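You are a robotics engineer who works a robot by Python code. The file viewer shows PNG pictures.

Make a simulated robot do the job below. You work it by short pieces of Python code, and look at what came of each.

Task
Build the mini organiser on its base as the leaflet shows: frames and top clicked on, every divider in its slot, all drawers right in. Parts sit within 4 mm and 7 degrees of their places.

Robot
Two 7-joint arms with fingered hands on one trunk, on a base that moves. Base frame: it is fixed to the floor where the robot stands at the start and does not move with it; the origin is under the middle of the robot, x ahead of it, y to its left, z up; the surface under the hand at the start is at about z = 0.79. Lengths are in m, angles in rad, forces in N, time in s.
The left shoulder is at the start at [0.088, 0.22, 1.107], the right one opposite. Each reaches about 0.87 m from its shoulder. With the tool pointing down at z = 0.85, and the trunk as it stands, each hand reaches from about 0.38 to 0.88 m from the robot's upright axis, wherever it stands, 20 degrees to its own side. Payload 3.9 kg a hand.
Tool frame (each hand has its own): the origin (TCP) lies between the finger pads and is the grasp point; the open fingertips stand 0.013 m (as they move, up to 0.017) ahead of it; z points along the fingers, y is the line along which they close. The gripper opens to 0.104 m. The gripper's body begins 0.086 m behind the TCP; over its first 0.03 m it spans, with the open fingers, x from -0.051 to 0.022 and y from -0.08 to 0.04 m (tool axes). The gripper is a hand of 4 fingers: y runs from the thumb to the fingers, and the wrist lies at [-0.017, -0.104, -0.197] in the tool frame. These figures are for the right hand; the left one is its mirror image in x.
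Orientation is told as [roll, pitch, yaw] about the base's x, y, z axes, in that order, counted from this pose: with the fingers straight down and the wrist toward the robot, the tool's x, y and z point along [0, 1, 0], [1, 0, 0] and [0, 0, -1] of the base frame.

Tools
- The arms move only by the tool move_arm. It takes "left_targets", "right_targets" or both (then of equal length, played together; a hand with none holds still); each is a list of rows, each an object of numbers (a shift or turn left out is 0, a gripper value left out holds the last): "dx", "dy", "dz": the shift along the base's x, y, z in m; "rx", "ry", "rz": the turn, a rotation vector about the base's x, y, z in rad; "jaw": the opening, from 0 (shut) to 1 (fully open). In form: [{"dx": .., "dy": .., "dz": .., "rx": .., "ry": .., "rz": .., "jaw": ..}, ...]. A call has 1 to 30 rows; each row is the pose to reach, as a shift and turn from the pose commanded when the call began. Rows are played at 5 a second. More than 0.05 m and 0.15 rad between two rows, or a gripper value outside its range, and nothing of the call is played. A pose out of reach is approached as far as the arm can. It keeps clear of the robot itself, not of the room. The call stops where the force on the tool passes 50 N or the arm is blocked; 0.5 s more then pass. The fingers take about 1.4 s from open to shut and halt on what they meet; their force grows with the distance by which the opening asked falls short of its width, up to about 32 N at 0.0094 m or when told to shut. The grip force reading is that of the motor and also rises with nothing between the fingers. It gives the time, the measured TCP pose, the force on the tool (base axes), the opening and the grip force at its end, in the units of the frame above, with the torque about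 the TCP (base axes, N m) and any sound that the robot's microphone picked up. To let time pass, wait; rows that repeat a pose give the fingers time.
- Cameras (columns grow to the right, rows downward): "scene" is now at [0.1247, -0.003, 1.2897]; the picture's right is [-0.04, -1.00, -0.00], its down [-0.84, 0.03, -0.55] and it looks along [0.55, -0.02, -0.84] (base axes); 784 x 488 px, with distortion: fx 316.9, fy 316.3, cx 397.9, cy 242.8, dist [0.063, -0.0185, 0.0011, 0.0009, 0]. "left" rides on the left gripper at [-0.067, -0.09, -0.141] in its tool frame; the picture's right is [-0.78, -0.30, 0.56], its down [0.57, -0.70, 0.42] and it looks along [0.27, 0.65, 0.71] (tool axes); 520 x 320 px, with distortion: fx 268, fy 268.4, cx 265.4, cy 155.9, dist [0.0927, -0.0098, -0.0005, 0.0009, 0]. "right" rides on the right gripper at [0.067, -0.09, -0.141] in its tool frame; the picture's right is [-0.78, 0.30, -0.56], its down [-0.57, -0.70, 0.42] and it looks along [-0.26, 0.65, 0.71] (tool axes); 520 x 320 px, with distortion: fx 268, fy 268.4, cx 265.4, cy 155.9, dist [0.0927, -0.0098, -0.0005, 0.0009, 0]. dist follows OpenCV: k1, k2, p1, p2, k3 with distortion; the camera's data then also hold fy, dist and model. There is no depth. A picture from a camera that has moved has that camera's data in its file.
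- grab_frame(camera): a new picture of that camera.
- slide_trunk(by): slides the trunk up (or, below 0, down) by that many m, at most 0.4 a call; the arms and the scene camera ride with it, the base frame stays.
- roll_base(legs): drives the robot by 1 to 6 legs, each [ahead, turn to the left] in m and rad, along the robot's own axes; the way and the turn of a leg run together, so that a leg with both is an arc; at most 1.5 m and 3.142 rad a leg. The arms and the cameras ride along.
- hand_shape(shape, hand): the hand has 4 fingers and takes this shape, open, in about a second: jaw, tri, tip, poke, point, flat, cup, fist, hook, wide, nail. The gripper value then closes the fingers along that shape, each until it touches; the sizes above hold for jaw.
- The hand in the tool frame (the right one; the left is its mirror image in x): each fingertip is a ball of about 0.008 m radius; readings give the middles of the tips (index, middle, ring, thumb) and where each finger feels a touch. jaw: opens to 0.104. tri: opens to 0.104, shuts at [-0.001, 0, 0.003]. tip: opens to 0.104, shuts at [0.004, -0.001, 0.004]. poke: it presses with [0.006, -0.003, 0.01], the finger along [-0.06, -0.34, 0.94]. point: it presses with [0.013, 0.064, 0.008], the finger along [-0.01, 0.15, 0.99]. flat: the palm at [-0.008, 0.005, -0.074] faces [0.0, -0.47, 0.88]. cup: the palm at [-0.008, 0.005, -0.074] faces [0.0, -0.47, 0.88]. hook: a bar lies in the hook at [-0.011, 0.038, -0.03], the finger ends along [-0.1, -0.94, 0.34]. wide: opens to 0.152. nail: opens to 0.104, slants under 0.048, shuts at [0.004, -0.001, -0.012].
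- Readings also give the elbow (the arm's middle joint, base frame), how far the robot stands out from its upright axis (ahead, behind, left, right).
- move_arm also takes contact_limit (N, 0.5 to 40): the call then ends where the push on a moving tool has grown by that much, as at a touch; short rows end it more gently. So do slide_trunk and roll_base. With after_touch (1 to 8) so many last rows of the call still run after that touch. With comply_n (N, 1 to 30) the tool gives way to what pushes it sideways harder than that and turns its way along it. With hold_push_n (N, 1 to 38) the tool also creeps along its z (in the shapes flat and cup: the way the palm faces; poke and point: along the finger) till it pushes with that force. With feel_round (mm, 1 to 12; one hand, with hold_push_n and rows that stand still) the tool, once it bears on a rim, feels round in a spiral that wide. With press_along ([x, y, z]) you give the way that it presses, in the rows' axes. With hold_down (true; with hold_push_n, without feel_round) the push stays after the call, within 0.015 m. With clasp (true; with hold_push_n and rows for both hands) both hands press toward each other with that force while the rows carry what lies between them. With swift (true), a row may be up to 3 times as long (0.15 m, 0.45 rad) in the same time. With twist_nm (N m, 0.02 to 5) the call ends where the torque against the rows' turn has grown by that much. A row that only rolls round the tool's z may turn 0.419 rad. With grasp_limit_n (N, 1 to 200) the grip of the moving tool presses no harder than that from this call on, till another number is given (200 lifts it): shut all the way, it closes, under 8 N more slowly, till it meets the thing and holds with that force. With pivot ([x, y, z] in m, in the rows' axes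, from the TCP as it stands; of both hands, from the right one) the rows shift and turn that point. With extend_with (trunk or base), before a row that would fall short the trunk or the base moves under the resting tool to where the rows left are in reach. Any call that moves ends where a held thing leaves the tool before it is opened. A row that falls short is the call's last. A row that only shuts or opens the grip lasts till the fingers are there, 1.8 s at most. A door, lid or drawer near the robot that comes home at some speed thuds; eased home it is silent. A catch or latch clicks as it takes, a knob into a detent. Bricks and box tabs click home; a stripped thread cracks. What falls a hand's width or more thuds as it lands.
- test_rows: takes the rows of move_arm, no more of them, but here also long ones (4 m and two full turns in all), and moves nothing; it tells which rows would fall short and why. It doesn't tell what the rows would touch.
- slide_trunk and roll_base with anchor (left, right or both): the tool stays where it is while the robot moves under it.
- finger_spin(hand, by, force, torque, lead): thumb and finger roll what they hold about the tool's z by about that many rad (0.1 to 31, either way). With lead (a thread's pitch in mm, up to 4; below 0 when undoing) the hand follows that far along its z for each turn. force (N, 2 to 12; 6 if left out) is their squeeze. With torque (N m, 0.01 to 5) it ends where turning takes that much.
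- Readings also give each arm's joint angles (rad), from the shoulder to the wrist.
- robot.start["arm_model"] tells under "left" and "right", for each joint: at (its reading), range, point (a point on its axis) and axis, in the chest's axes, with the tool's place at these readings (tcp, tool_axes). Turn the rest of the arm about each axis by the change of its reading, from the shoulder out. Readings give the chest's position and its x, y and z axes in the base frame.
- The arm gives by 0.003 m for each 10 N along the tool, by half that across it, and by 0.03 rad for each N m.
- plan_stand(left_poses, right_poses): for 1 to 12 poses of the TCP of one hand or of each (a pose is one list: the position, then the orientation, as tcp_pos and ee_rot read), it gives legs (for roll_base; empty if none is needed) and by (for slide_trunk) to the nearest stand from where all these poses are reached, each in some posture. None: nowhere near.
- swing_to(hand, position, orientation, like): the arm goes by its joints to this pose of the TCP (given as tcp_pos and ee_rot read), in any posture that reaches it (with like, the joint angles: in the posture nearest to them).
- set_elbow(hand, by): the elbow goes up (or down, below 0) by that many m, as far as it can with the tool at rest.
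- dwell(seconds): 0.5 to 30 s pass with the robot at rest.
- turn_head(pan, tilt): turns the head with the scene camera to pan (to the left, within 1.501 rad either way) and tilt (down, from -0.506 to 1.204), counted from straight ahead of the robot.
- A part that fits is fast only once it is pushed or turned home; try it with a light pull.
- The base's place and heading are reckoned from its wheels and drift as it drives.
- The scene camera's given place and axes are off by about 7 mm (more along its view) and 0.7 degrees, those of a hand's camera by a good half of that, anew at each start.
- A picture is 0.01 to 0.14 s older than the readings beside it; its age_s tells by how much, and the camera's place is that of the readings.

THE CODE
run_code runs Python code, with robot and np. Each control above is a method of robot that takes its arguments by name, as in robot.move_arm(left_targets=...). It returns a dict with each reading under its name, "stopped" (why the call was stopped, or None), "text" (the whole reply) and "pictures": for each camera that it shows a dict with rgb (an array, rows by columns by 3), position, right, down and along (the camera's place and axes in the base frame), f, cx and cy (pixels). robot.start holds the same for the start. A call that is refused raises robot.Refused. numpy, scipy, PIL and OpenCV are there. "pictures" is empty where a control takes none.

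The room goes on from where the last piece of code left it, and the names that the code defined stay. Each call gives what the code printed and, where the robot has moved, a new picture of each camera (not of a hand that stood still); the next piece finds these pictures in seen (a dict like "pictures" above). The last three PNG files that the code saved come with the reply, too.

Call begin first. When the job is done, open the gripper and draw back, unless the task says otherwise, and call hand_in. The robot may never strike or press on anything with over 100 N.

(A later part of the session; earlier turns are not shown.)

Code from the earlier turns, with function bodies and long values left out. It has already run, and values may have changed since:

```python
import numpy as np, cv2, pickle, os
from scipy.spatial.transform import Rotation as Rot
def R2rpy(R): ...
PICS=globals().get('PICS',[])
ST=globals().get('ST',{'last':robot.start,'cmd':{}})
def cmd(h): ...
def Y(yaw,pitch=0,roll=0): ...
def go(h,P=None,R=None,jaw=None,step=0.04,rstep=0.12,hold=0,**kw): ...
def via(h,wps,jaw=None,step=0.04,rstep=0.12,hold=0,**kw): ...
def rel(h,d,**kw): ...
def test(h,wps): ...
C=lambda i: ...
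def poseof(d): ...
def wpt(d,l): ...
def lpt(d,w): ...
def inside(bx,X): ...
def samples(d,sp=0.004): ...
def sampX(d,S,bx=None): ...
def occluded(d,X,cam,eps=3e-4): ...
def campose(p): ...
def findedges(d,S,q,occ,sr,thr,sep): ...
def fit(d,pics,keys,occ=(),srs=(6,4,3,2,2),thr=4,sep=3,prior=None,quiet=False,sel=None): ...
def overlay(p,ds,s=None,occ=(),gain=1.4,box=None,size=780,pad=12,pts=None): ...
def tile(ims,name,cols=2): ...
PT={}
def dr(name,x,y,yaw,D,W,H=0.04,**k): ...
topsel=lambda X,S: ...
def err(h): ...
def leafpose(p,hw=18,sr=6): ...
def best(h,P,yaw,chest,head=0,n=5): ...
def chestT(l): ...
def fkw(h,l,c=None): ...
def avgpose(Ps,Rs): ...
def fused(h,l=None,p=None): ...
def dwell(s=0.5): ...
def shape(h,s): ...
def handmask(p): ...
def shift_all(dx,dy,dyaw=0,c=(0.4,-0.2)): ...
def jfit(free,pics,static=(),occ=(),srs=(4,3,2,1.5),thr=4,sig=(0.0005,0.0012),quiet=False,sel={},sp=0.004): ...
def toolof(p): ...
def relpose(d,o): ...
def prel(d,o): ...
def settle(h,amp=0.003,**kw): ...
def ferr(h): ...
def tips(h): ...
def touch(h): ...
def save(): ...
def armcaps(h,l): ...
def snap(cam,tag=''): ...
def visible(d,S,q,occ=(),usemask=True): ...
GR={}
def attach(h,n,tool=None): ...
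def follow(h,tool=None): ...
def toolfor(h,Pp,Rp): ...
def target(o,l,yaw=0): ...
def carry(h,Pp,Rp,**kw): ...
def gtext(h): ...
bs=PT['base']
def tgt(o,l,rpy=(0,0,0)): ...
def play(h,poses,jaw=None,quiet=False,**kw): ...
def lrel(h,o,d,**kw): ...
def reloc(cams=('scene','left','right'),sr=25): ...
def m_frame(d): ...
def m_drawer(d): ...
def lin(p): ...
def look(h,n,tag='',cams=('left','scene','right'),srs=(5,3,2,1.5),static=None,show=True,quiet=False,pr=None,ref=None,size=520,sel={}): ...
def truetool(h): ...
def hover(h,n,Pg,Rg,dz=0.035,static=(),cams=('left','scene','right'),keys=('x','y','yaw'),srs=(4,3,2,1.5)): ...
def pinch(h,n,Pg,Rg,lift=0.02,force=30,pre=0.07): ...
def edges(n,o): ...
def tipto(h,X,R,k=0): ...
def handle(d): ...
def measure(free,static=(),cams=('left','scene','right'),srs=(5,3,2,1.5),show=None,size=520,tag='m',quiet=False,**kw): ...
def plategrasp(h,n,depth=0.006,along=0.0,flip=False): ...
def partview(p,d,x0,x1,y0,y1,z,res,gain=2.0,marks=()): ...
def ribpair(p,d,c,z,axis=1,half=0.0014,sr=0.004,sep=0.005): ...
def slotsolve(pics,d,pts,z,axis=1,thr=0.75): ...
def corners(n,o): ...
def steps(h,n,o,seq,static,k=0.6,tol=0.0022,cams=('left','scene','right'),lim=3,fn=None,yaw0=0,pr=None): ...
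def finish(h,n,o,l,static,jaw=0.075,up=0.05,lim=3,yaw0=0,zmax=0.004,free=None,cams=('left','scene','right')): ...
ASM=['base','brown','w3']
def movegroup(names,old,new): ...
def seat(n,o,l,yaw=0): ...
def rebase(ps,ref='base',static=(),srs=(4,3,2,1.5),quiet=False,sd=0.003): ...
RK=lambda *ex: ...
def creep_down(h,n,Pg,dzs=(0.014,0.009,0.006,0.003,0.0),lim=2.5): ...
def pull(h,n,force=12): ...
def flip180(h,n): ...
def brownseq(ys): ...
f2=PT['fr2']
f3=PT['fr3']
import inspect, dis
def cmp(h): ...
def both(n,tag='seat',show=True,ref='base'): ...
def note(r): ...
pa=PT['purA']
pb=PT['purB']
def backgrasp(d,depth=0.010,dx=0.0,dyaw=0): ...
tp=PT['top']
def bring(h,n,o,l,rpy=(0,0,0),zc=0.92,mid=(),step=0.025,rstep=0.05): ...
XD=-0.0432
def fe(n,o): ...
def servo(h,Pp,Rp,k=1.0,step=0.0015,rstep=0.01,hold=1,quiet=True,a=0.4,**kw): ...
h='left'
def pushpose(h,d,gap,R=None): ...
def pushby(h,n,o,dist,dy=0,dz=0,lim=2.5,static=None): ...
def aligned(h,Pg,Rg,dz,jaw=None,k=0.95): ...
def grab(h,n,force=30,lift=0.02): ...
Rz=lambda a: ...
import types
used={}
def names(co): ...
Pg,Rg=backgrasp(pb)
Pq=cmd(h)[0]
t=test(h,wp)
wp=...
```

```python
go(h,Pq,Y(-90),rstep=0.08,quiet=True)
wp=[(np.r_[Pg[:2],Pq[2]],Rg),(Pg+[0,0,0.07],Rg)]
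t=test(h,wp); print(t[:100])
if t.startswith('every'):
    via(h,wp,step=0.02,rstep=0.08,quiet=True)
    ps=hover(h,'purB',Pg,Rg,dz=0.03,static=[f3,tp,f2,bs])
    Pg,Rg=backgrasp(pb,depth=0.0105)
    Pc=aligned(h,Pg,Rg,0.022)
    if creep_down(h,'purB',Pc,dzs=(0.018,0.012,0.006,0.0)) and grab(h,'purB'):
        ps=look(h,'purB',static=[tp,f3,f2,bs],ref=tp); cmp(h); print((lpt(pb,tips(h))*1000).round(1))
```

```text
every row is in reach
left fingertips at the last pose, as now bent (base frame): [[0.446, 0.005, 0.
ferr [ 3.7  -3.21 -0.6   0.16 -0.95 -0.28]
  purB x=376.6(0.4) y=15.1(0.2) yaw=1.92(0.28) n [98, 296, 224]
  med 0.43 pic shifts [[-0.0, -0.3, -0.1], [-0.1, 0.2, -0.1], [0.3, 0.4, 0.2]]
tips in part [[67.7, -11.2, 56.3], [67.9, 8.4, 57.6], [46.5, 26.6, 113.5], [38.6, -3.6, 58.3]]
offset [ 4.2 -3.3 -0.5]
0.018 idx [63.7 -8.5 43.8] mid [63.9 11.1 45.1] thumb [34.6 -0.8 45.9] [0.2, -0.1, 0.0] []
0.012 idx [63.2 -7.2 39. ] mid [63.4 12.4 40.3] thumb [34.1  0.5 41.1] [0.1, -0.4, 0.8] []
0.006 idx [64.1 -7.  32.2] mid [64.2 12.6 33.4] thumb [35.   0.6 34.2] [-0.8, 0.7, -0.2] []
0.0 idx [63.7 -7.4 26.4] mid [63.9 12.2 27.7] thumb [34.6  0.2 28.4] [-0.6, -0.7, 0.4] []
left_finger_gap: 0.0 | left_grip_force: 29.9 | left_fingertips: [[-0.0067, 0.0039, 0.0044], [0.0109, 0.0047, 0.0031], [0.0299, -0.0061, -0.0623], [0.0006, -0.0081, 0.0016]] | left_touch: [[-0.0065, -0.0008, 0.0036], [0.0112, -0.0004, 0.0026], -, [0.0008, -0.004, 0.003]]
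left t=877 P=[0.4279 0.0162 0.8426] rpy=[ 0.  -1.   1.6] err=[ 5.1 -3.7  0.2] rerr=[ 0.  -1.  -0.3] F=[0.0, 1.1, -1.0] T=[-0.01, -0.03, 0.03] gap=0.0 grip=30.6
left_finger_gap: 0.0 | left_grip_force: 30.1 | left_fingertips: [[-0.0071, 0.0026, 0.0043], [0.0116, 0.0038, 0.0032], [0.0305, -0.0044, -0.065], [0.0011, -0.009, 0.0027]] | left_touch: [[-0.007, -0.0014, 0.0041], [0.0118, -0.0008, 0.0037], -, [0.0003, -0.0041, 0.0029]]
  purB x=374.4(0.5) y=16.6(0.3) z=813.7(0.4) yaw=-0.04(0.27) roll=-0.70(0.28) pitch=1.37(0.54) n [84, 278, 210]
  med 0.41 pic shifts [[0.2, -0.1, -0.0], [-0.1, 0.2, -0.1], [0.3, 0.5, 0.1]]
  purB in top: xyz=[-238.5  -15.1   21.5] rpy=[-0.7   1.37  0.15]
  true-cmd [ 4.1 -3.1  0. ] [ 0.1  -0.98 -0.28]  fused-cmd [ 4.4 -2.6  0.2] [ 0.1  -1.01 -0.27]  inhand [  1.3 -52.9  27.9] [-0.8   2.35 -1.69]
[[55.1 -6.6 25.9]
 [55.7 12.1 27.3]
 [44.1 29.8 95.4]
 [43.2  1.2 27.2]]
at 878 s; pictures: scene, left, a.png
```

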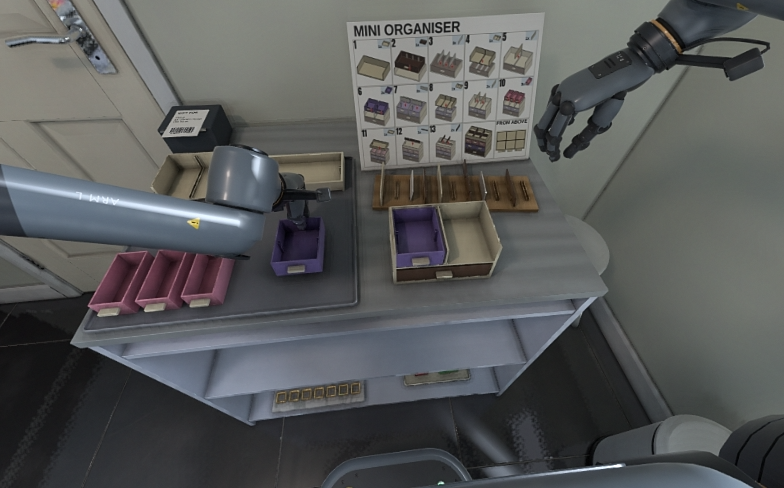

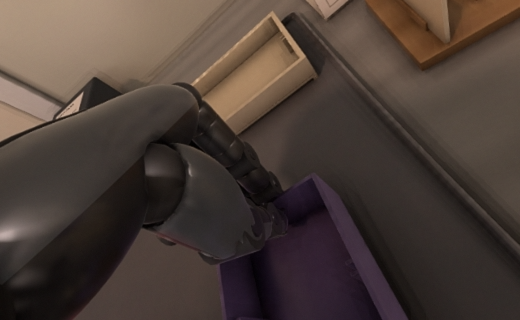

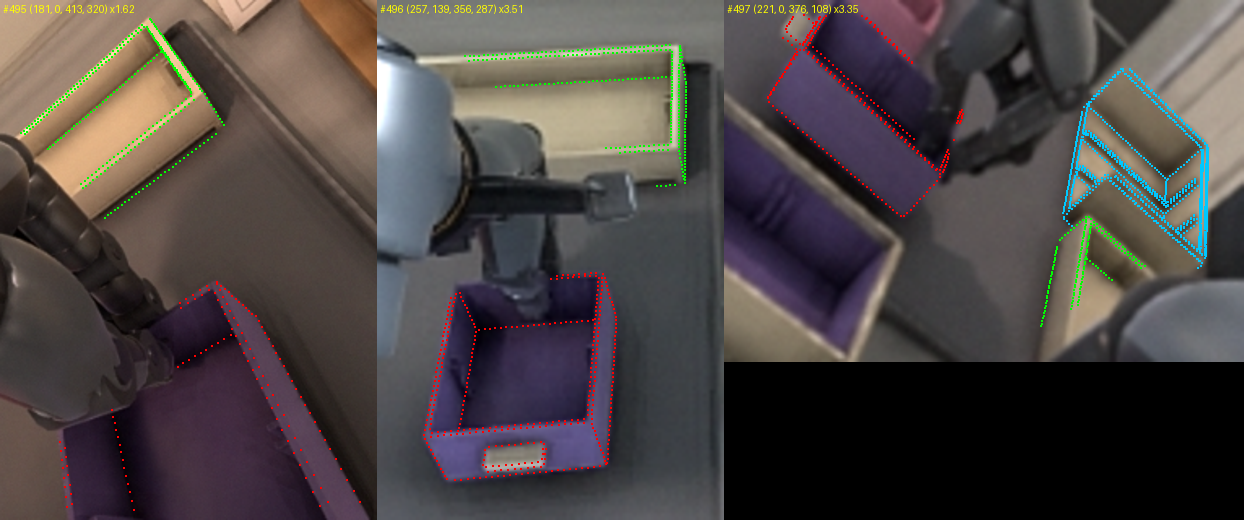

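```python
go('right',np.array([0.39,-0.46,0.985]),Y(85),step=0.015,quiet=True)
st=[f2,bs,PT['b3'],pa]+RK('s1')
if bring(h,'purB',f2,(XD-0.004,-0.0435+0.004,0.068),zc=0.915):
    ps=look(h,'purB',static=st,ref=f2); edges('purB',f2); cmp(h)
    ok=steps(h,'purB',f2,[((XD,-0.0433,z),(0,0,0)) for z in (0.062,0.057,0.053)],st,fn=fe)
```

```text
left t=884 P=[ 0.3583 -0.2829  0.9346] rpy=[ 0.7 -3.3  0.4] err=[ 2.4 -2.7  0.6] rerr=[-0. -1. -0.] F=[-0.3, -0.4, -0.3] T=[0.02, -0.03, -0.01] gap=0.0 grip=30.0
left_finger_gap: 0.0 | left_grip_force: 30.0 | left_fingertips: [[-0.0063, 0.0037, 0.0044], [0.0109, 0.0047, 0.0035], [0.0305, -0.0044, -0.065], [0.0002, -0.0081, 0.002]] | left_touch: [[-0.007, 0.0005, 0.0039], [0.0113, 0.0003, 0.0034], -, [0.0004, -0.0034, 0.0031]]
  purB x=308.7(0.3) y=-284.7(0.2) z=904.7(0.4) yaw=-0.76(0.23) roll=-0.98(0.27) pitch=0.17(0.45) n [86, 199, 177]
  med 0.37 pic shifts [[0.2, 0.3, -0.2], [-0.2, 0.1, 0.1], [0.2, -0.0, -0.0]]
  purB in fr2: xyz=[-42.5 -45.2  68.7] rpy=[-0.98  0.17  0.48]
     left edge y,z [[-6.0, 68.2], [-5.1, 67.9]] right edge [[-85.3, 69.6], [-84.4, 69.3]]
  true-cmd [ 4.4 -4.5 -0.4] [-0.02 -0.86 -0.14]  fused-cmd [ 5.6 -4.  -0.2] [-0.03 -0.95 -0.07]  inhand [ -0.1 -53.2  26. ] [-1.75  3.39 -1.08]
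  purB in fr2: xyz=[-42.5 -43.5  63.2] rpy=[-0.04  0.44  0.03]
     left edge y,z [[-3.9, 63.6], [-3.8, 62.8]] right edge [[-83.2, 63.7], [-83.2, 62.9]]
  true-cmd [ 4.7 -4.   0.8] [-0.03 -0.74 -0.08]  fused-cmd [ 6.4 -3.4  1.2] [-0.03 -0.79 -0.  ]  inhand [ -0.1 -53.4  25.7] [-1.78  3.83 -1.08]
     slip in hand z [-0.6  0.2] F [1.0, 0.0, 0.1] T [0.01, -0.03, 0.0]
  purB in fr2: xyz=[-42.8 -43.   57.1] rpy=[ 0.13 -0.21 -0.05]
     left edge y,z [[-3.3, 57.0], [-3.4, 57.4]] right edge [[-82.6, 56.8], [-82.7, 57.2]]
  true-cmd [ 4.6 -3.6  0.1] [ 0.01 -0.89 -0.14]  fused-cmd [ 5.7 -3.4  0.3] [ 0.05 -0.96 -0.11]  inhand [ -0.2 -53.5  25.3] [-1.68  3.78 -1.07]
     slip in hand z [-0.4 -0.5] F [0.3, 0.2, -0.1] T [0.01, -0.01, 0.01]
  purB in fr2: xyz=[-42.6 -42.8  53.2] rpy=[ 0.3  -0.1  -0.47]
     left edge y,z [[-2.7, 53.3], [-3.5, 53.5]] right edge [[-82.0, 52.9], [-82.9, 53.1]]
  true-cmd [ 5.  -3.9  0.2] [ 0.16 -1.03 -0.13]  fused-cmd [ 5.6 -3.7 -0. ] [ 0.17 -1.06 -0.06]  inhand [  0.4 -53.7  24.9] [-1.58  3.88 -1.53]
     slip in hand z [-0.4 -0.3] F [0.8, -0.1, -0.1] T [0.0, 0.0, 0.01]
at 892 s; pictures: scene, right, left, a.png
```

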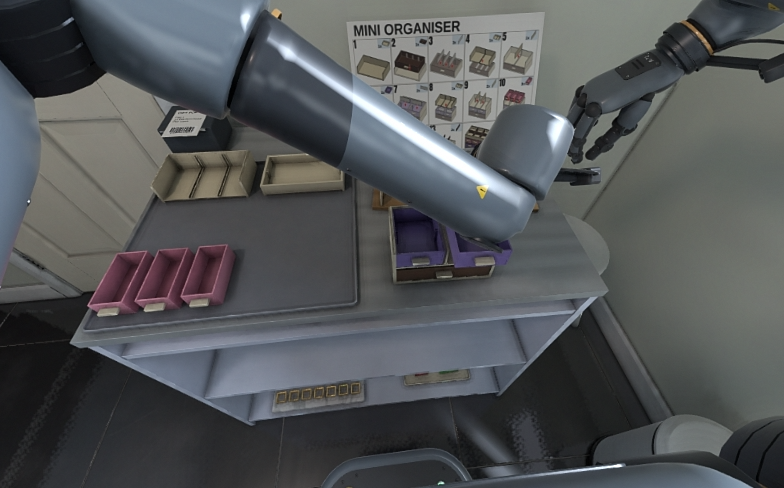

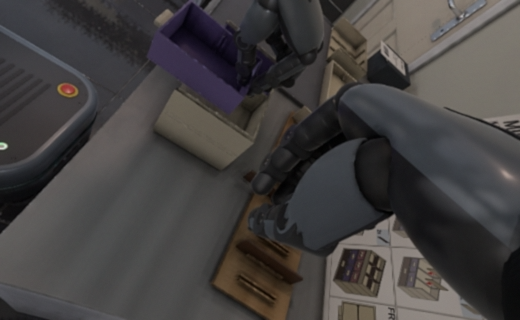

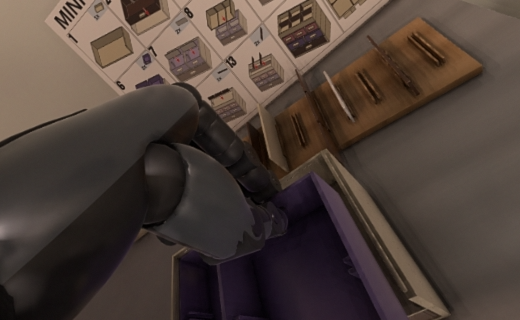

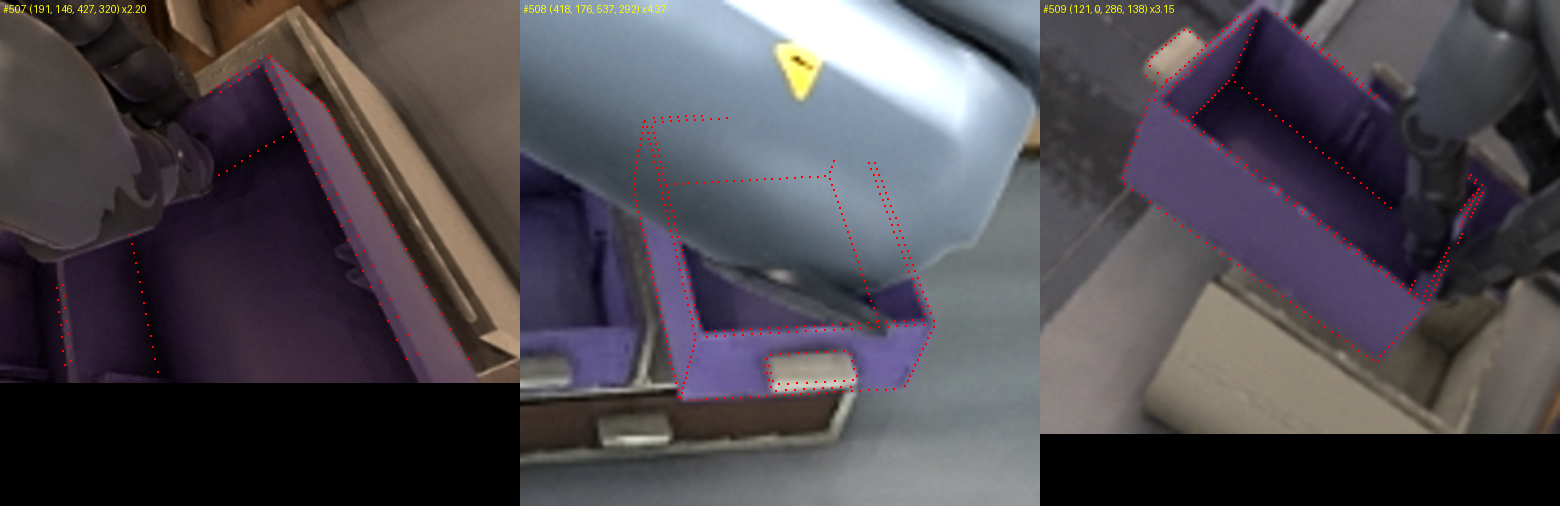

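```python
XB=XD-0.001
ok=steps(h,'purB',f2,[((XB,-0.0433,z),(0,0,0)) for z in (0.049,0.045,0.040,0.032)]+[((XB,-0.0441,z),(0,0,0)) for z in (0.024,0.017)]+[((XB,-0.0448,z),(0,0,0)) for z in (0.0135,0.0105,0.0078)],st,fn=edges); print(gtext(h)); cmp(h)
```

```text
purB in fr2: xyz=[-44.4 -43.3  48.8] rpy=[0.11 0.09 0.12]
     left edge y,z [[-3.8, 49.0], [-3.5, 48.8]] right edge [[-83.1, 48.8], [-82.9, 48.6]]
     slip in hand z [0.2 0.6] F [-0.5, 0.1, -0.6] T [0.02, -0.02, 0.01]
  purB in fr2: xyz=[-43.9 -43.8  45.3] rpy=[ 0.34 -0.3   0.03]
     left edge y,z [[-4.2, 45.3], [-4.1, 45.8]] right edge [[-83.5, 44.8], [-83.4, 45.4]]
     slip in hand z [-0.2 -0.9] F [-0.6, 0.0, -0.7] T [0.01, -0.07, -0.03]
  purB in fr2: xyz=[-43.8 -43.8  37.8] rpy=[-0.54 -0.04  0.01]
     left edge y,z [[-4.1, 37.4], [-4.1, 37.5]] right edge [[-83.5, 38.2], [-83.5, 38.3]]
     slip in hand z [-0.1  0.5] F [0.1, 0.2, -0.5] T [0.01, -0.08, 0.02]
  purB in fr2: xyz=[-43.6 -42.9  31.1] rpy=[-0.57 -0.12  0.77]
     left edge y,z [[-3.9, 30.6], [-2.5, 30.8]] right edge [[-83.2, 31.4], [-81.9, 31.6]]
     slip in hand z [0.3 0.3] F [-0.7, 0.2, -0.5] T [-0.02, -0.02, 0.0]
  purB in fr2: xyz=[-45.5 -44.2  24. ] rpy=[-0.63 -0.39 -0.21]
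     left edge y,z [[-4.4, 23.2], [-4.8, 23.9]] right edge [[-83.7, 24.1], [-84.1, 24.8]]
     slip in hand z [ 0.2 -0.1] F [-1.6, -0.3, -1.1] T [0.01, 0.02, -0.02]
  purB in fr2: xyz=[-45.  -43.9  17.8] rpy=[-0.19  0.39 -0.65]
     left edge y,z [[-3.6, 18.0], [-4.8, 17.3]] right edge [[-83.0, 18.2], [-84.1, 17.5]]
     slip in hand z [-0.7  0.1] F [-0.7, -0.2, -0.7] T [0.0, -0.06, 0.03]
  purB in fr2: xyz=[-44.5 -44.6  14.7] rpy=[ 0.13  0.37 -0.09]
     left edge y,z [[-4.9, 15.2], [-5.0, 14.5]] right edge [[-84.2, 15.0], [-84.4, 14.3]]
     slip in hand z [0.3 0.4] F [0.0, 0.1, -0.7] T [0.03, -0.02, -0.02]
  purB in fr2: xyz=[-43.4 -45.3  11.5] rpy=[-0.21 -0.31 -0.4 ]
     left edge y,z [[-5.3, 11.0], [-6.0, 11.6]] right edge [[-84.6, 11.3], [-85.3, 11.9]]
     slip in hand z [ 0.  -0.3] F [0.6, 1.1, -0.5] T [-0.01, -0.07, -0.01]
  purB in fr2: xyz=[-44.  -45.2   7.8] rpy=[-0.18 -0.45  0.74]
     left edge y,z [[-6.2, 7.3], [-4.9, 8.1]] right edge [[-85.6, 7.5], [-84.2, 8.4]]
     slip in hand z [ 0.8 -0.3] F [0.2, 0.6, -0.8] T [0.02, -0.04, 0.04]
left_finger_gap: 0.0 | left_grip_force: 30.1 | left_fingertips: [[-0.0066, 0.0039, 0.0042], [0.0109, 0.0047, 0.0035], [0.0305, -0.0044, -0.065], [0.0002, -0.0081, 0.002]] | left_touch: [[-0.0061, -0.0004, 0.0041], [0.0109, 0.0001, 0.0038], -, [0.0, -0.0026, 0.0032]]
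  true-cmd [ 4.4 -4.6  0.7] [ 0.37 -0.93 -0.25]  fused-cmd [ 4.9 -4.2  0.5] [ 0.38 -0.96 -0.13]  inhand [ -0.4 -53.6  25.6] [-3.56  3.51 -0.74]
at 904 s; pictures: scene, left, a.png
```

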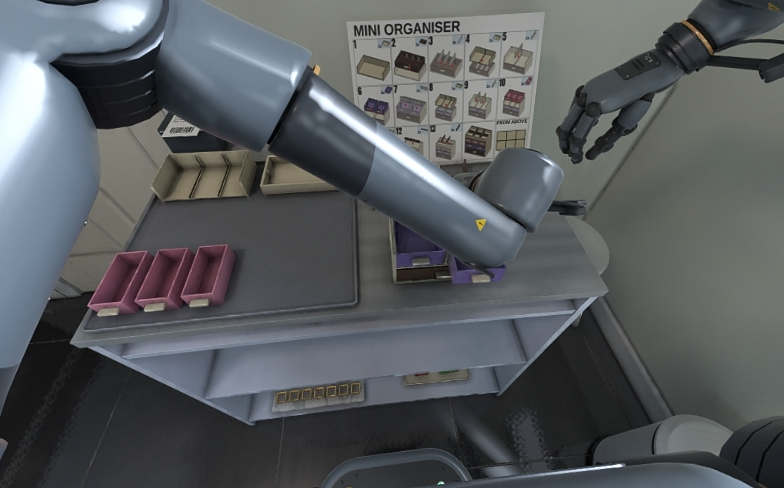

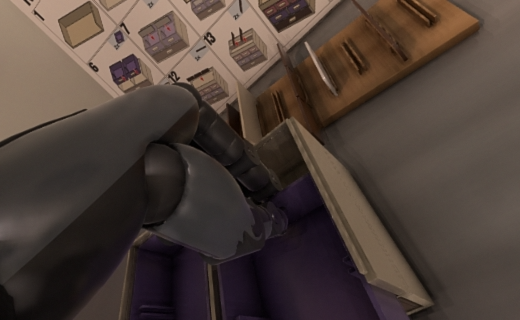

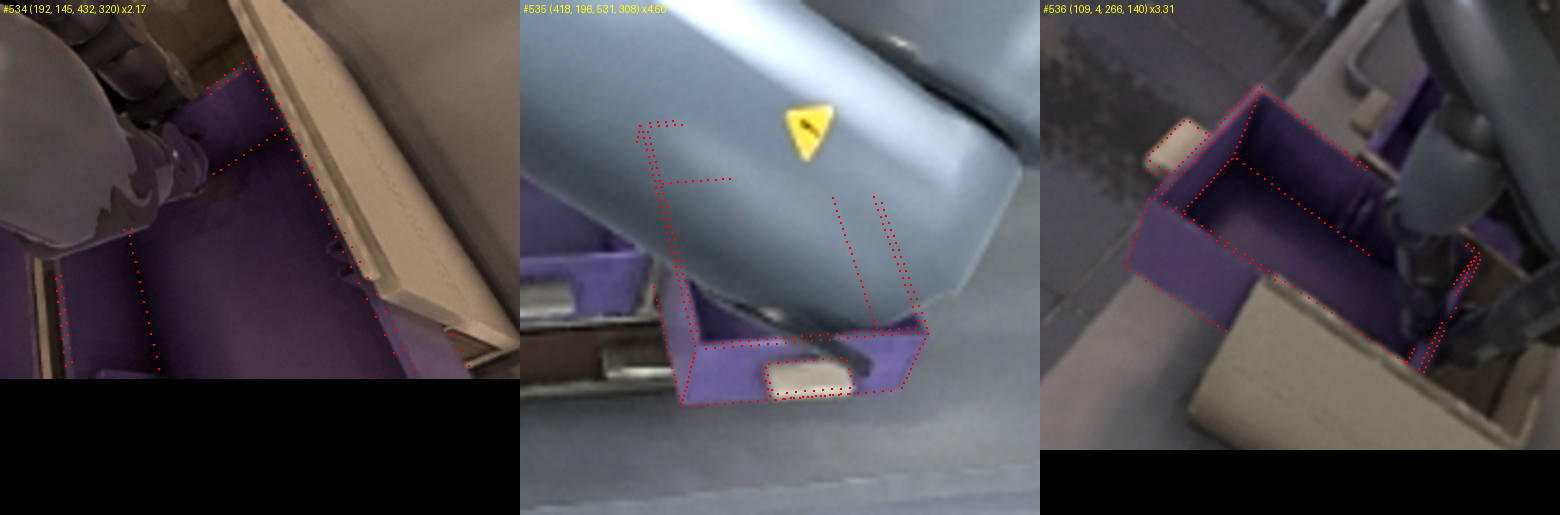

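```python
def drop_drawer(h,n,o,ref):
    d=PT[n]; z=relpose(d,o)[0][2]
    r=lrel(h,o,(0.001,0,-(z-0.0060)),step=0.001,contact_limit=3,hold=1,quiet=True)
    rel(h,(0,0,0),jaw=0.05,hold=3,quiet=True); GR.pop(h); print(gtext(h))
    r=rel(h,(0.002,0,0.016),step=0.002,contact_limit=3,quiet=True); rel(h,(0,0,0.05),step=0.01,hold=1,quiet=True); dwell()
    d['z']=o['z']+0.0065; d['roll']=d['pitch']=0
    ps=[snap(c,n+' down') for c in ('left','scene','right')]
    rebase(ps,ref,static=RK('s1'))
    jfit([(d,['x','y','z','yaw','roll','pitch'])],ps,static=st,occ=PT.values(),srs=(4,3,2,1.5)); prel(d,o)
    tile([overlay(p,[d,o],occ=PT.values(),size=520) for p in ps],'a.png',3)
    l=relpose(d,o)[0]; return abs(l[2]-0.0065)<0.002 and abs(d['roll'])<0.03 and abs(d['pitch'])<0.03
def topush(h,n,o,zc=1.0):
    d=PT[n]; d['z']=o['z']+0.0065; d['roll']=d['pitch']=0
    Pq=cmd(h)[0]; go(h,np.r_[Pq[:2],max(zc,Pq[2])],jaw=0,step=0.015,grasp_limit_n=12,hold=2,quiet=True)
    Pa,Rq=pushpose(h,d,0.022); Pb,_=pushpose(h,d,-0.042)
    wp=[(np.r_[Pa[:2]+[0.07,0.02],zc],Y(-45)),(np.r_[Pa[:2],zc-0.01],Rq),(Pa+[0,0,0.03],Rq)]
    t=test(h,wp+[(Pa,Rq),(Pb,Rq)])
    if not t.startswith('every'): print(t[:500]); return False
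    via(h,wp,step=0.02,rstep=0.07,quiet=True); r=go(h,Pa,Rq,step=0.005,contact_limit=3,hold=1,quiet=True); settle(h,0.002); dwell()
    e=poseof(d)[1].T@(tips(h)[1]-handle(d)); print('mid tip rel handle',(e*1000).round(1))
    if r['stopped']: return False
    lrel(h,o,(-0.015-e[0],-e[1],-0.001-e[2]),step=0.003,hold=1,quiet=True); dwell(); return True
def pushhome(h,n,o):
    d=PT[n]; e=poseof(d)[1].T@(tips(h)[1]-handle(d)); rem=-0.00125-relpose(d,o)[0][0]; print('to go',round(rem*1000,1),(e*1000).round(1))
    r=pushby(h,n,o,(-0.0078-e[0])+rem-0.009)
    if r['stopped']: return False
    rem=-0.00125-relpose(d,o)[0][0]
    if not 0.005<rem<0.013: print('unexpected',rem); return False
    r=pushby(h,n,o,rem+0.0007)
    lrel(h,o,(-0.015,0,0),step=0.004,quiet=True); rel(h,(-0.005,0,0.11),step=0.015,hold=1,quiet=True); dwell()
    ps=[snap(c,n+' home') for c in ('left','scene','right')]
    rebase(ps,o['name'],static=RK('s1'),sd=0.001); jfit([(d,['x','y','yaw'])],ps,static=st,occ=PT.values(),srs=(3,2,1.5)); prel(d,o)
    tile([overlay(p,[d,o],occ=PT.values(),size=520) for p in ps],'b.png',3); return True
if drop_drawer(h,'purB',f2,'fr2'):
    ASM.append('purB'); save(); print(topush(h,'purB',f2))
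```

```text
left_finger_gap: 0.0069 | left_grip_force: 0.1 | left_fingertips: [[-0.0076, 0.011, 0.0036], [0.0114, 0.0116, 0.0044], [0.0303, -0.0068, -0.0556], [-0.0006, -0.0113, 0.0031]]
  fr2 x=352.3(0.5) y=-240.6(0.2) yaw=-1.25(0.15) n [257, 448, 343]
  med 0.41 pic shifts [[0.3, -0.0, -0.2], [0.1, 0.0, -0.0], [0.1, 0.1, 0.1]]
  purB x=310.0(0.3) y=-285.8(0.4) z=843.4(0.4) yaw=-1.58(0.30) roll=-1.54(0.48) pitch=-0.78(0.46) n [118, 271, 221]
  med 0.4 pic shifts [[0.0, -0.1, -0.5], [-0.1, 0.1, 0.1], [0.0, 0.2, 0.1]]
  purB in fr2: xyz=[-41.3 -46.1   7.4] rpy=[-1.54 -0.78 -0.33]
mid tip rel handle [-24.7  -3.8   0.5]
True
at 929 s; pictures: scene, left, a.png
```

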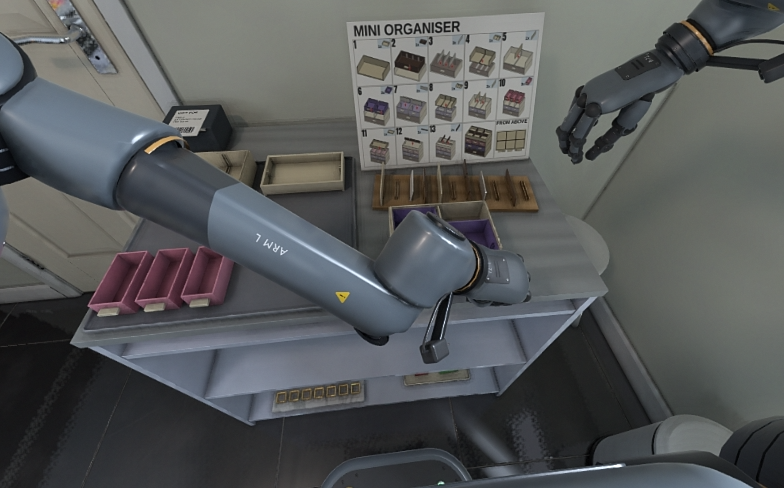

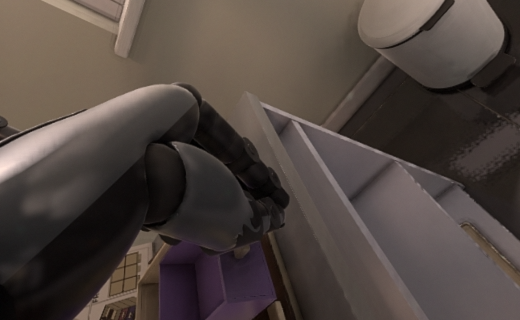

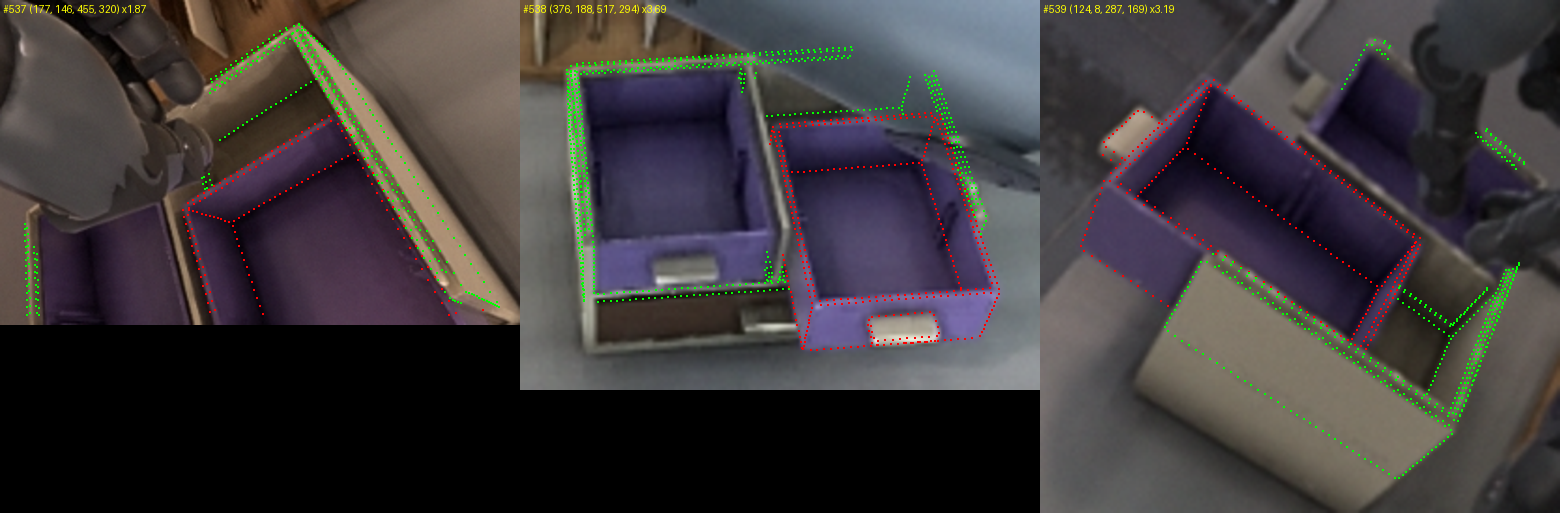

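```python
print(pushhome(h,'purB',f2))
```

```text
to go 40.1 [-14.8   0.3  -1.7]
  fr2 x=352.1(0.5) y=-240.6(0.4) yaw=-1.10(0.17) n [98, 42, 468]
  med 0.48 pic shifts [[0.1, -0.1, -0.1], [-0.0, 0.0, 0.0], [0.2, 0.2, 0.1]]
  purB in fr2: xyz=[-10.2 -43.    6.5] rpy=[0.   0.   0.89]
  mid tip rel handle [-7.8 -1.8 -1.6] [-0.2, 0.0, 0.4] []
  fr2 x=352.0(0.5) y=-240.4(0.4) yaw=-0.94(0.17) n [109, 25, 461]
  med 0.53 pic shifts [[-0.3, -0.1, -0.0], [-0.0, 0.0, 0.0], [-0.0, -0.1, 0.0]]
  purB in fr2: xyz=[ -0.4 -41.6   6.5] rpy=[0.   0.   2.67]
  mid tip rel handle [-8.4  0.  -1.3] [-1.5, 0.1, -0.4] []
  fr2 x=351.8(0.4) y=-240.5(0.4) yaw=-0.85(0.16) n [233, 98, 493]
  med 0.51 pic shifts [[0.1, 0.0, -0.0], [0.1, -0.1, 0.0], [0.0, -0.0, -0.0]]
  purB x=350.3(0.3) y=-282.8(0.4) yaw=1.16(0.40) n [185, 27, 184]
  med 0.5 pic shifts [[0.2, 0.1, -0.3], [0.0, -0.0, 0.0], [-0.1, 0.1, 0.1]]
  purB in fr2: xyz=[ -0.8 -42.3   6.5] rpy=[0.   0.   2.01]
True
at 952 s; pictures: scene, left, a.png, b.png
```

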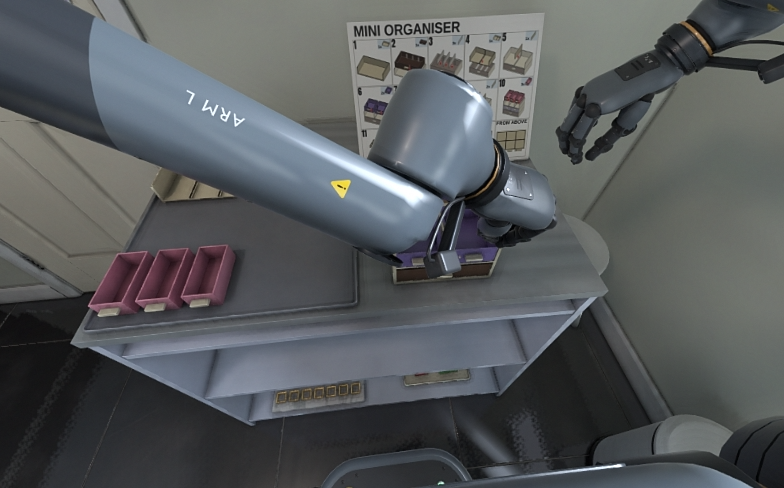

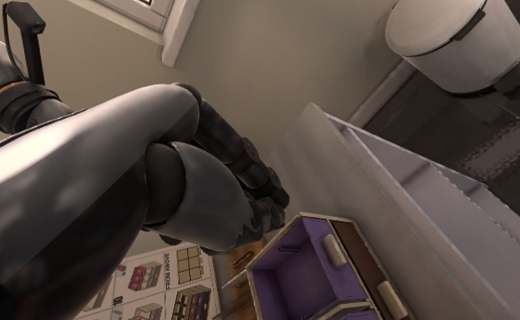

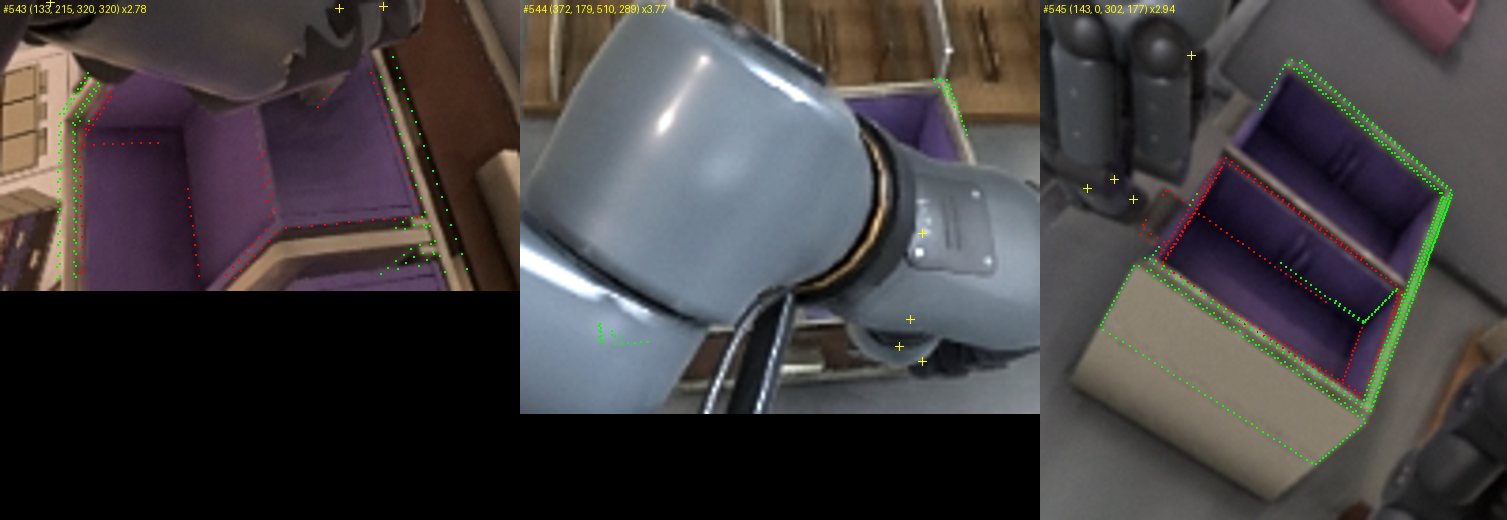

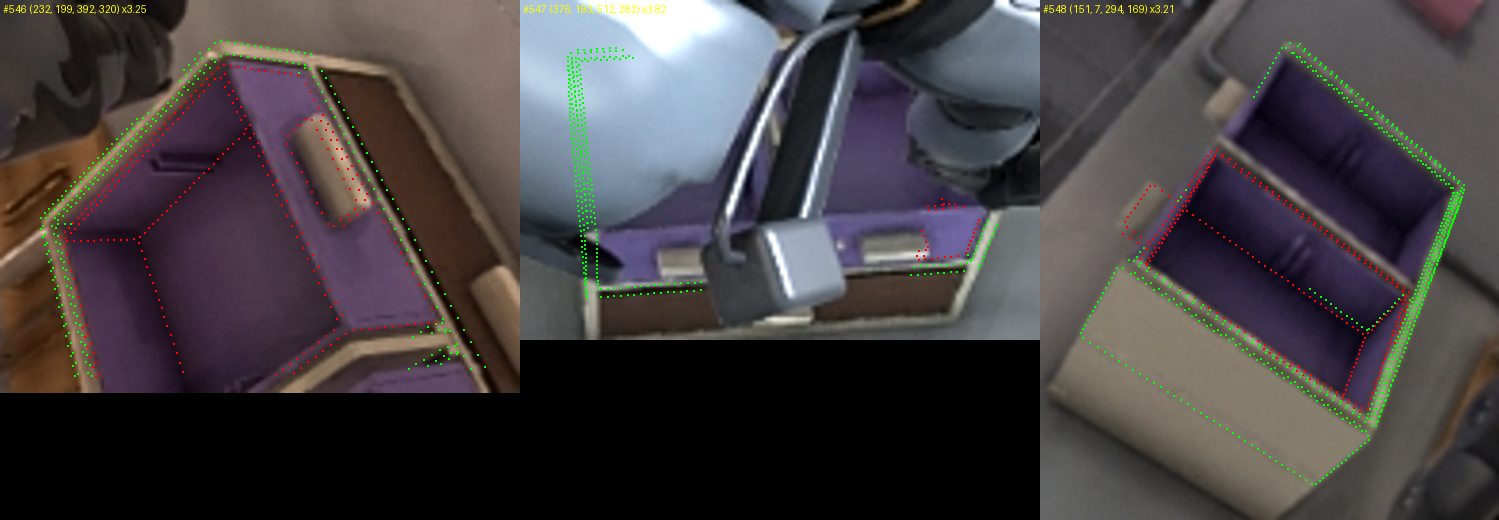

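```python
seat('purB',f2,(-0.00125,-0.045,0.0065))
via(h,[(np.array([0.30,-0.17,1.02]),Y(-80)),(np.array([0.385,-0.09,1.0]),Y(-75)),(np.array([0.385,-0.09,0.965]),Y(-75))],step=0.02,rstep=0.07,hold=1,quiet=True); dwell()
go('right',np.array([0.375,-0.40,0.965]),Y(85),step=0.015,hold=1,quiet=True); dwell()
ps=[snap(c,'ribs') for c in ('left','scene','right')]
rebase(ps,'fr2',static=RK('s1'),sd=0.001)
jfit([(pa,dict(x=0.002,y=0.0005,yaw=0.005)),(pb,dict(x=0.002,y=0.0005,yaw=0.005))],ps,static=[f2,bs,PT['b3']]+RK('s1'),occ=PT.values(),srs=(2,1.5,1.2)); prel(pa,f2); prel(pb,f2)
tile([overlay(p,[pa,pb],occ=PT.values(),size=520) for p in ps],'a.png',3)
tile([partview(p,d_,-0.015,0.015,-0.042,0.042,0.032,0.00015,gain=3,marks=[(0,0.036),(0,-0.036)]) for p in ps for d_ in (pa,pb)],'b.png',2)
```

```text
fr2 x=352.5(0.4) y=-240.7(0.3) yaw=-0.84(0.12) n [426, 597, 370]
  med 0.48 pic shifts [[0.2, 0.1, -0.3], [-0.0, 0.1, 0.1], [-0.2, 0.3, 0.0]]
  purA x=351.2(0.2) y=-195.9(0.2) yaw=-0.84(0.20) n [186, 278, 213]
  purB x=349.9(0.2) y=-285.4(0.3) yaw=-0.84(0.23) n [195, 261, 186]
  med 0.41 pic shifts [[0.3, 0.2, -0.2], [0.0, 0.2, 0.1], [-0.2, 0.2, -0.0]]
  purA in fr2: xyz=[-1.9 44.8  6.5] rpy=[0. 0. 0.]
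  purB in fr2: xyz=[ -1.9 -44.7   6.5] rpy=[ 0.  0. -0.]
at 964 s; pictures: scene, right, left, a.png, b.png
```

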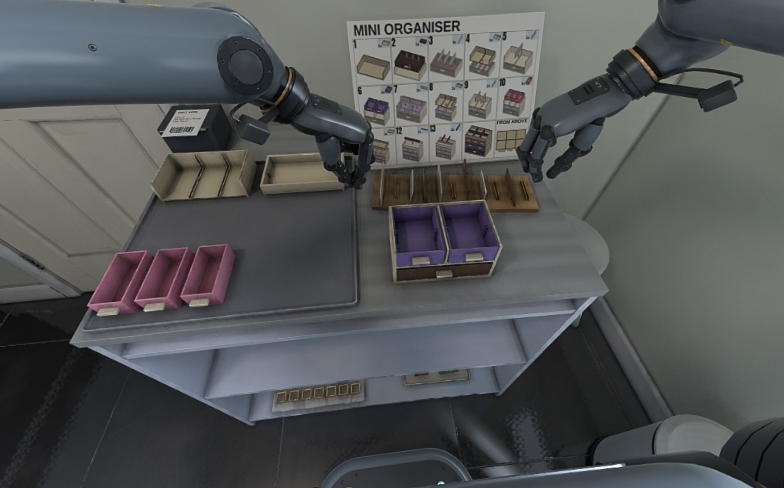

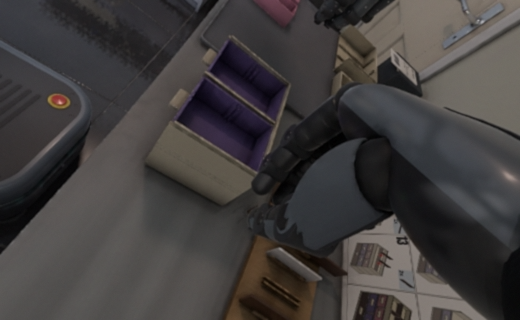

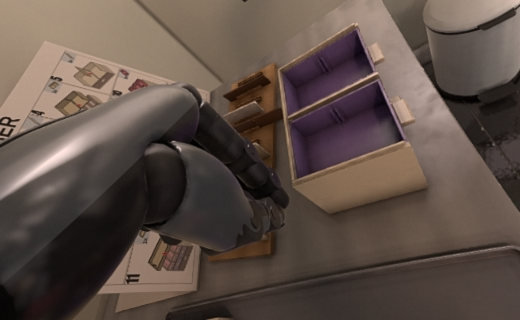

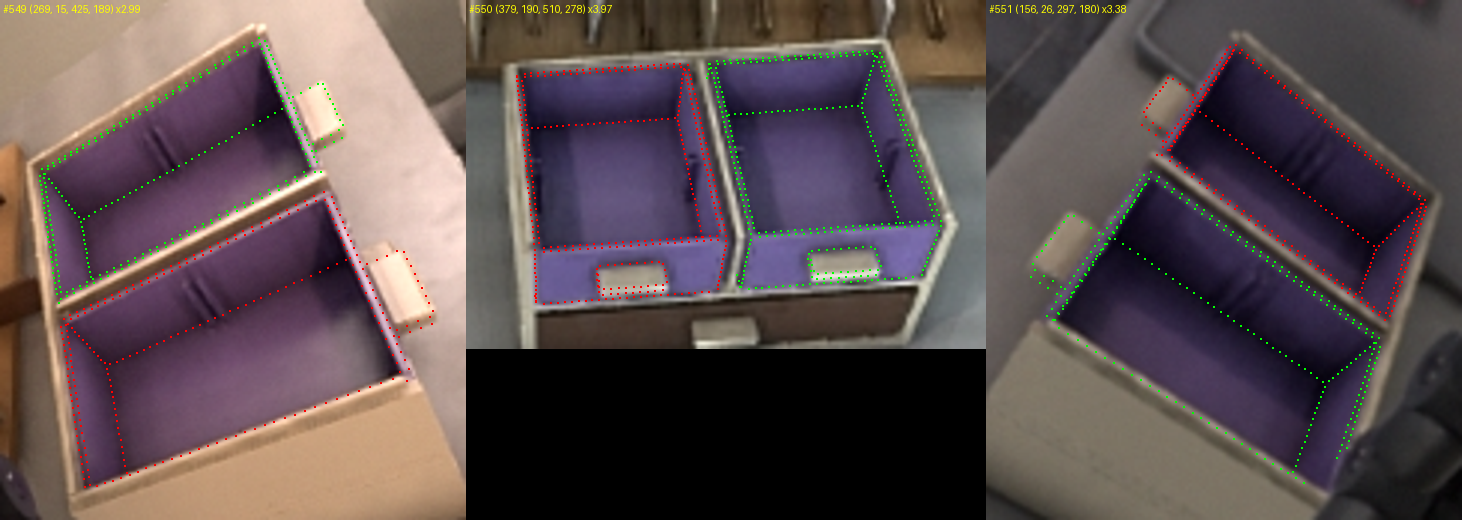

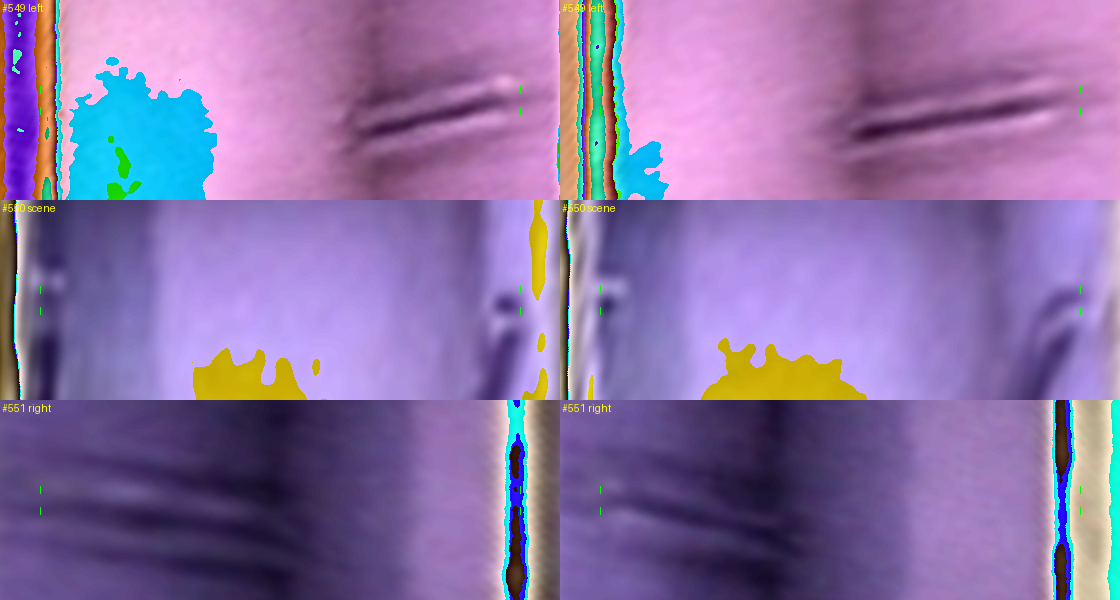

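```python
save(); h='left'
Pg,Rg=plategrasp(h,'s1',depth=0.0055); print(Pg,R2rpy(Rg),{k:round(PT['s1'][k],4) for k in('x','y','z','yaw','roll','D','H')})
Pi=wpt(pa,(0,0,0.0025+0.0275))
wp=[(Pg+[-0.03,0.03,0.14],Rg),(Pg+[0,0,0.07],Rg)]
t=test(h,wp+[(Pg,Rg),(Pg+[0,0,0.14],Rg),(Pi+[0,0,0.1],Y(0)),(Pi,Y(0))]); print(t[:300])
if t.startswith('every'):
    via(h,wp,jaw=0.075,step=0.02,rstep=0.07,quiet=True)
    ps=hover(h,'s1',Pg,Rg,dz=0.03,static=RK('s1')+[f2,bs],keys=dict(x=0.002,y=0.001,yaw=0.005,roll=0.05))
```

```text
[ 0.5366 -0.2134  0.8268] [ 0.      0.     -1.6956] {'x': 0.537, 'y': -0.2106, 'z': 0.7995, 'yaw': -0.1248, 'roll': 0.1185, 'D': 0.073, 'H': 0.03}
left hand would fall short: row 2, 3, 4 (row 2: the arm is stretched; short by 0.011 m and 0.0 rad; another posture of the arm reaches the last pose; with extend_with the robot looks for a place from which the rows are in reach)
left fingertips at the last pose, as now bent (base frame): [[0.361, -0
at 966 s; pictures: scene
```

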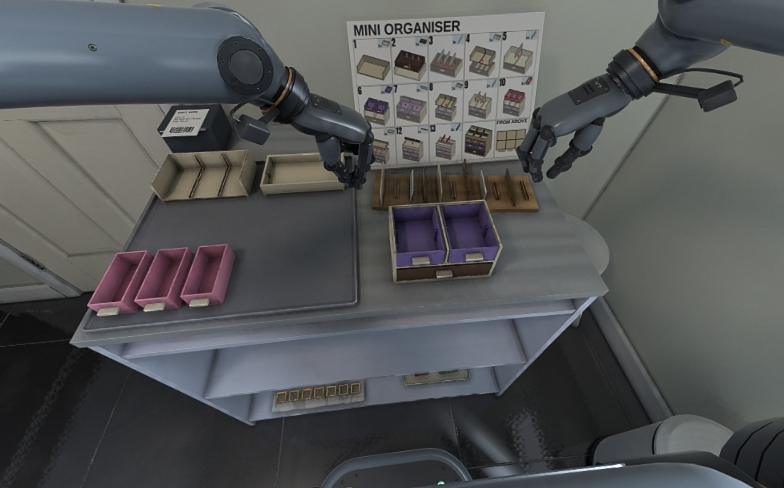

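```python
h='right'
go('left',np.array([0.385,-0.03,0.97]),Y(-75),step=0.02,quiet=True)
for n,d_ in (('s1',pa),('s2',pb)):
    Pg,Rg=plategrasp(h,n,depth=0.0055); Pi=wpt(d_,(0,0,0.03))
    for yw in (179,-1):
        t=test(h,[(Pg+[0,0,0.14],Rg),(Pg,Rg),(Pg+[0,0,0.14],Rg),(Pi+[0,0,0.1],Y(yw)),(Pi,Y(yw))]); print(n,yw,t.split('\n')[0][:330])
```

```text
s1 179 every row is in reach
s1 -1 every row is in reach
s2 179 every row is in reach
s2 -1 every row is in reach
at 971 s; pictures: scene, left
```

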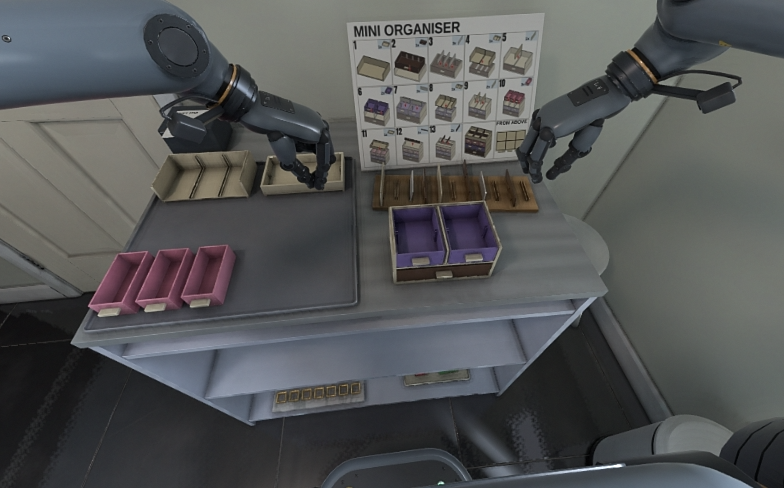

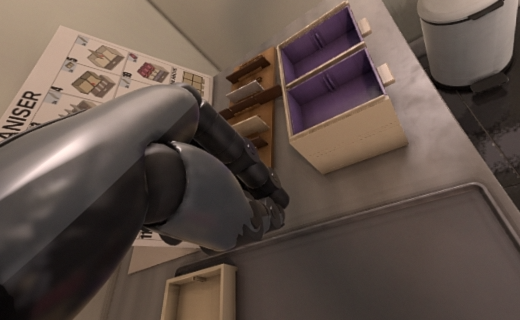

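```python
Pg,Rg=plategrasp(h,'s1',depth=0.0055)
via(h,[(np.array([0.47,-0.36,0.97]),Rg),(Pg+[0,0,0.12],Rg),(Pg+[0,0,0.07],Rg)],jaw=0.075,step=0.02,rstep=0.07,quiet=True)
ps=hover(h,'s1',Pg,Rg,dz=0.028,static=RK('s1')+[f2,bs],keys=dict(x=0.002,y=0.001,yaw=0.005,roll=0.05))
```

```text
ferr [-0.41  1.05 -1.6   0.04 -0.27  0.06]
  s1 x=537.4(0.5) y=-210.6(0.5) yaw=-7.13(0.27) roll=8.74(1.04) n [0, 61, 40]
  med 0.4 pic shifts [[-0.3, -0.0, 0.2], [0.0, 0.3, 0.0], [0.0, 0.7, 0.3]]
tips in part [[-9.4, 17.3, 47.8], [9.9, 17.4, 48.6], [29.3, 7.3, 107.9], [-1.0, -5.9, 51.8]]
at 984 s; pictures: scene, right, a.png
```

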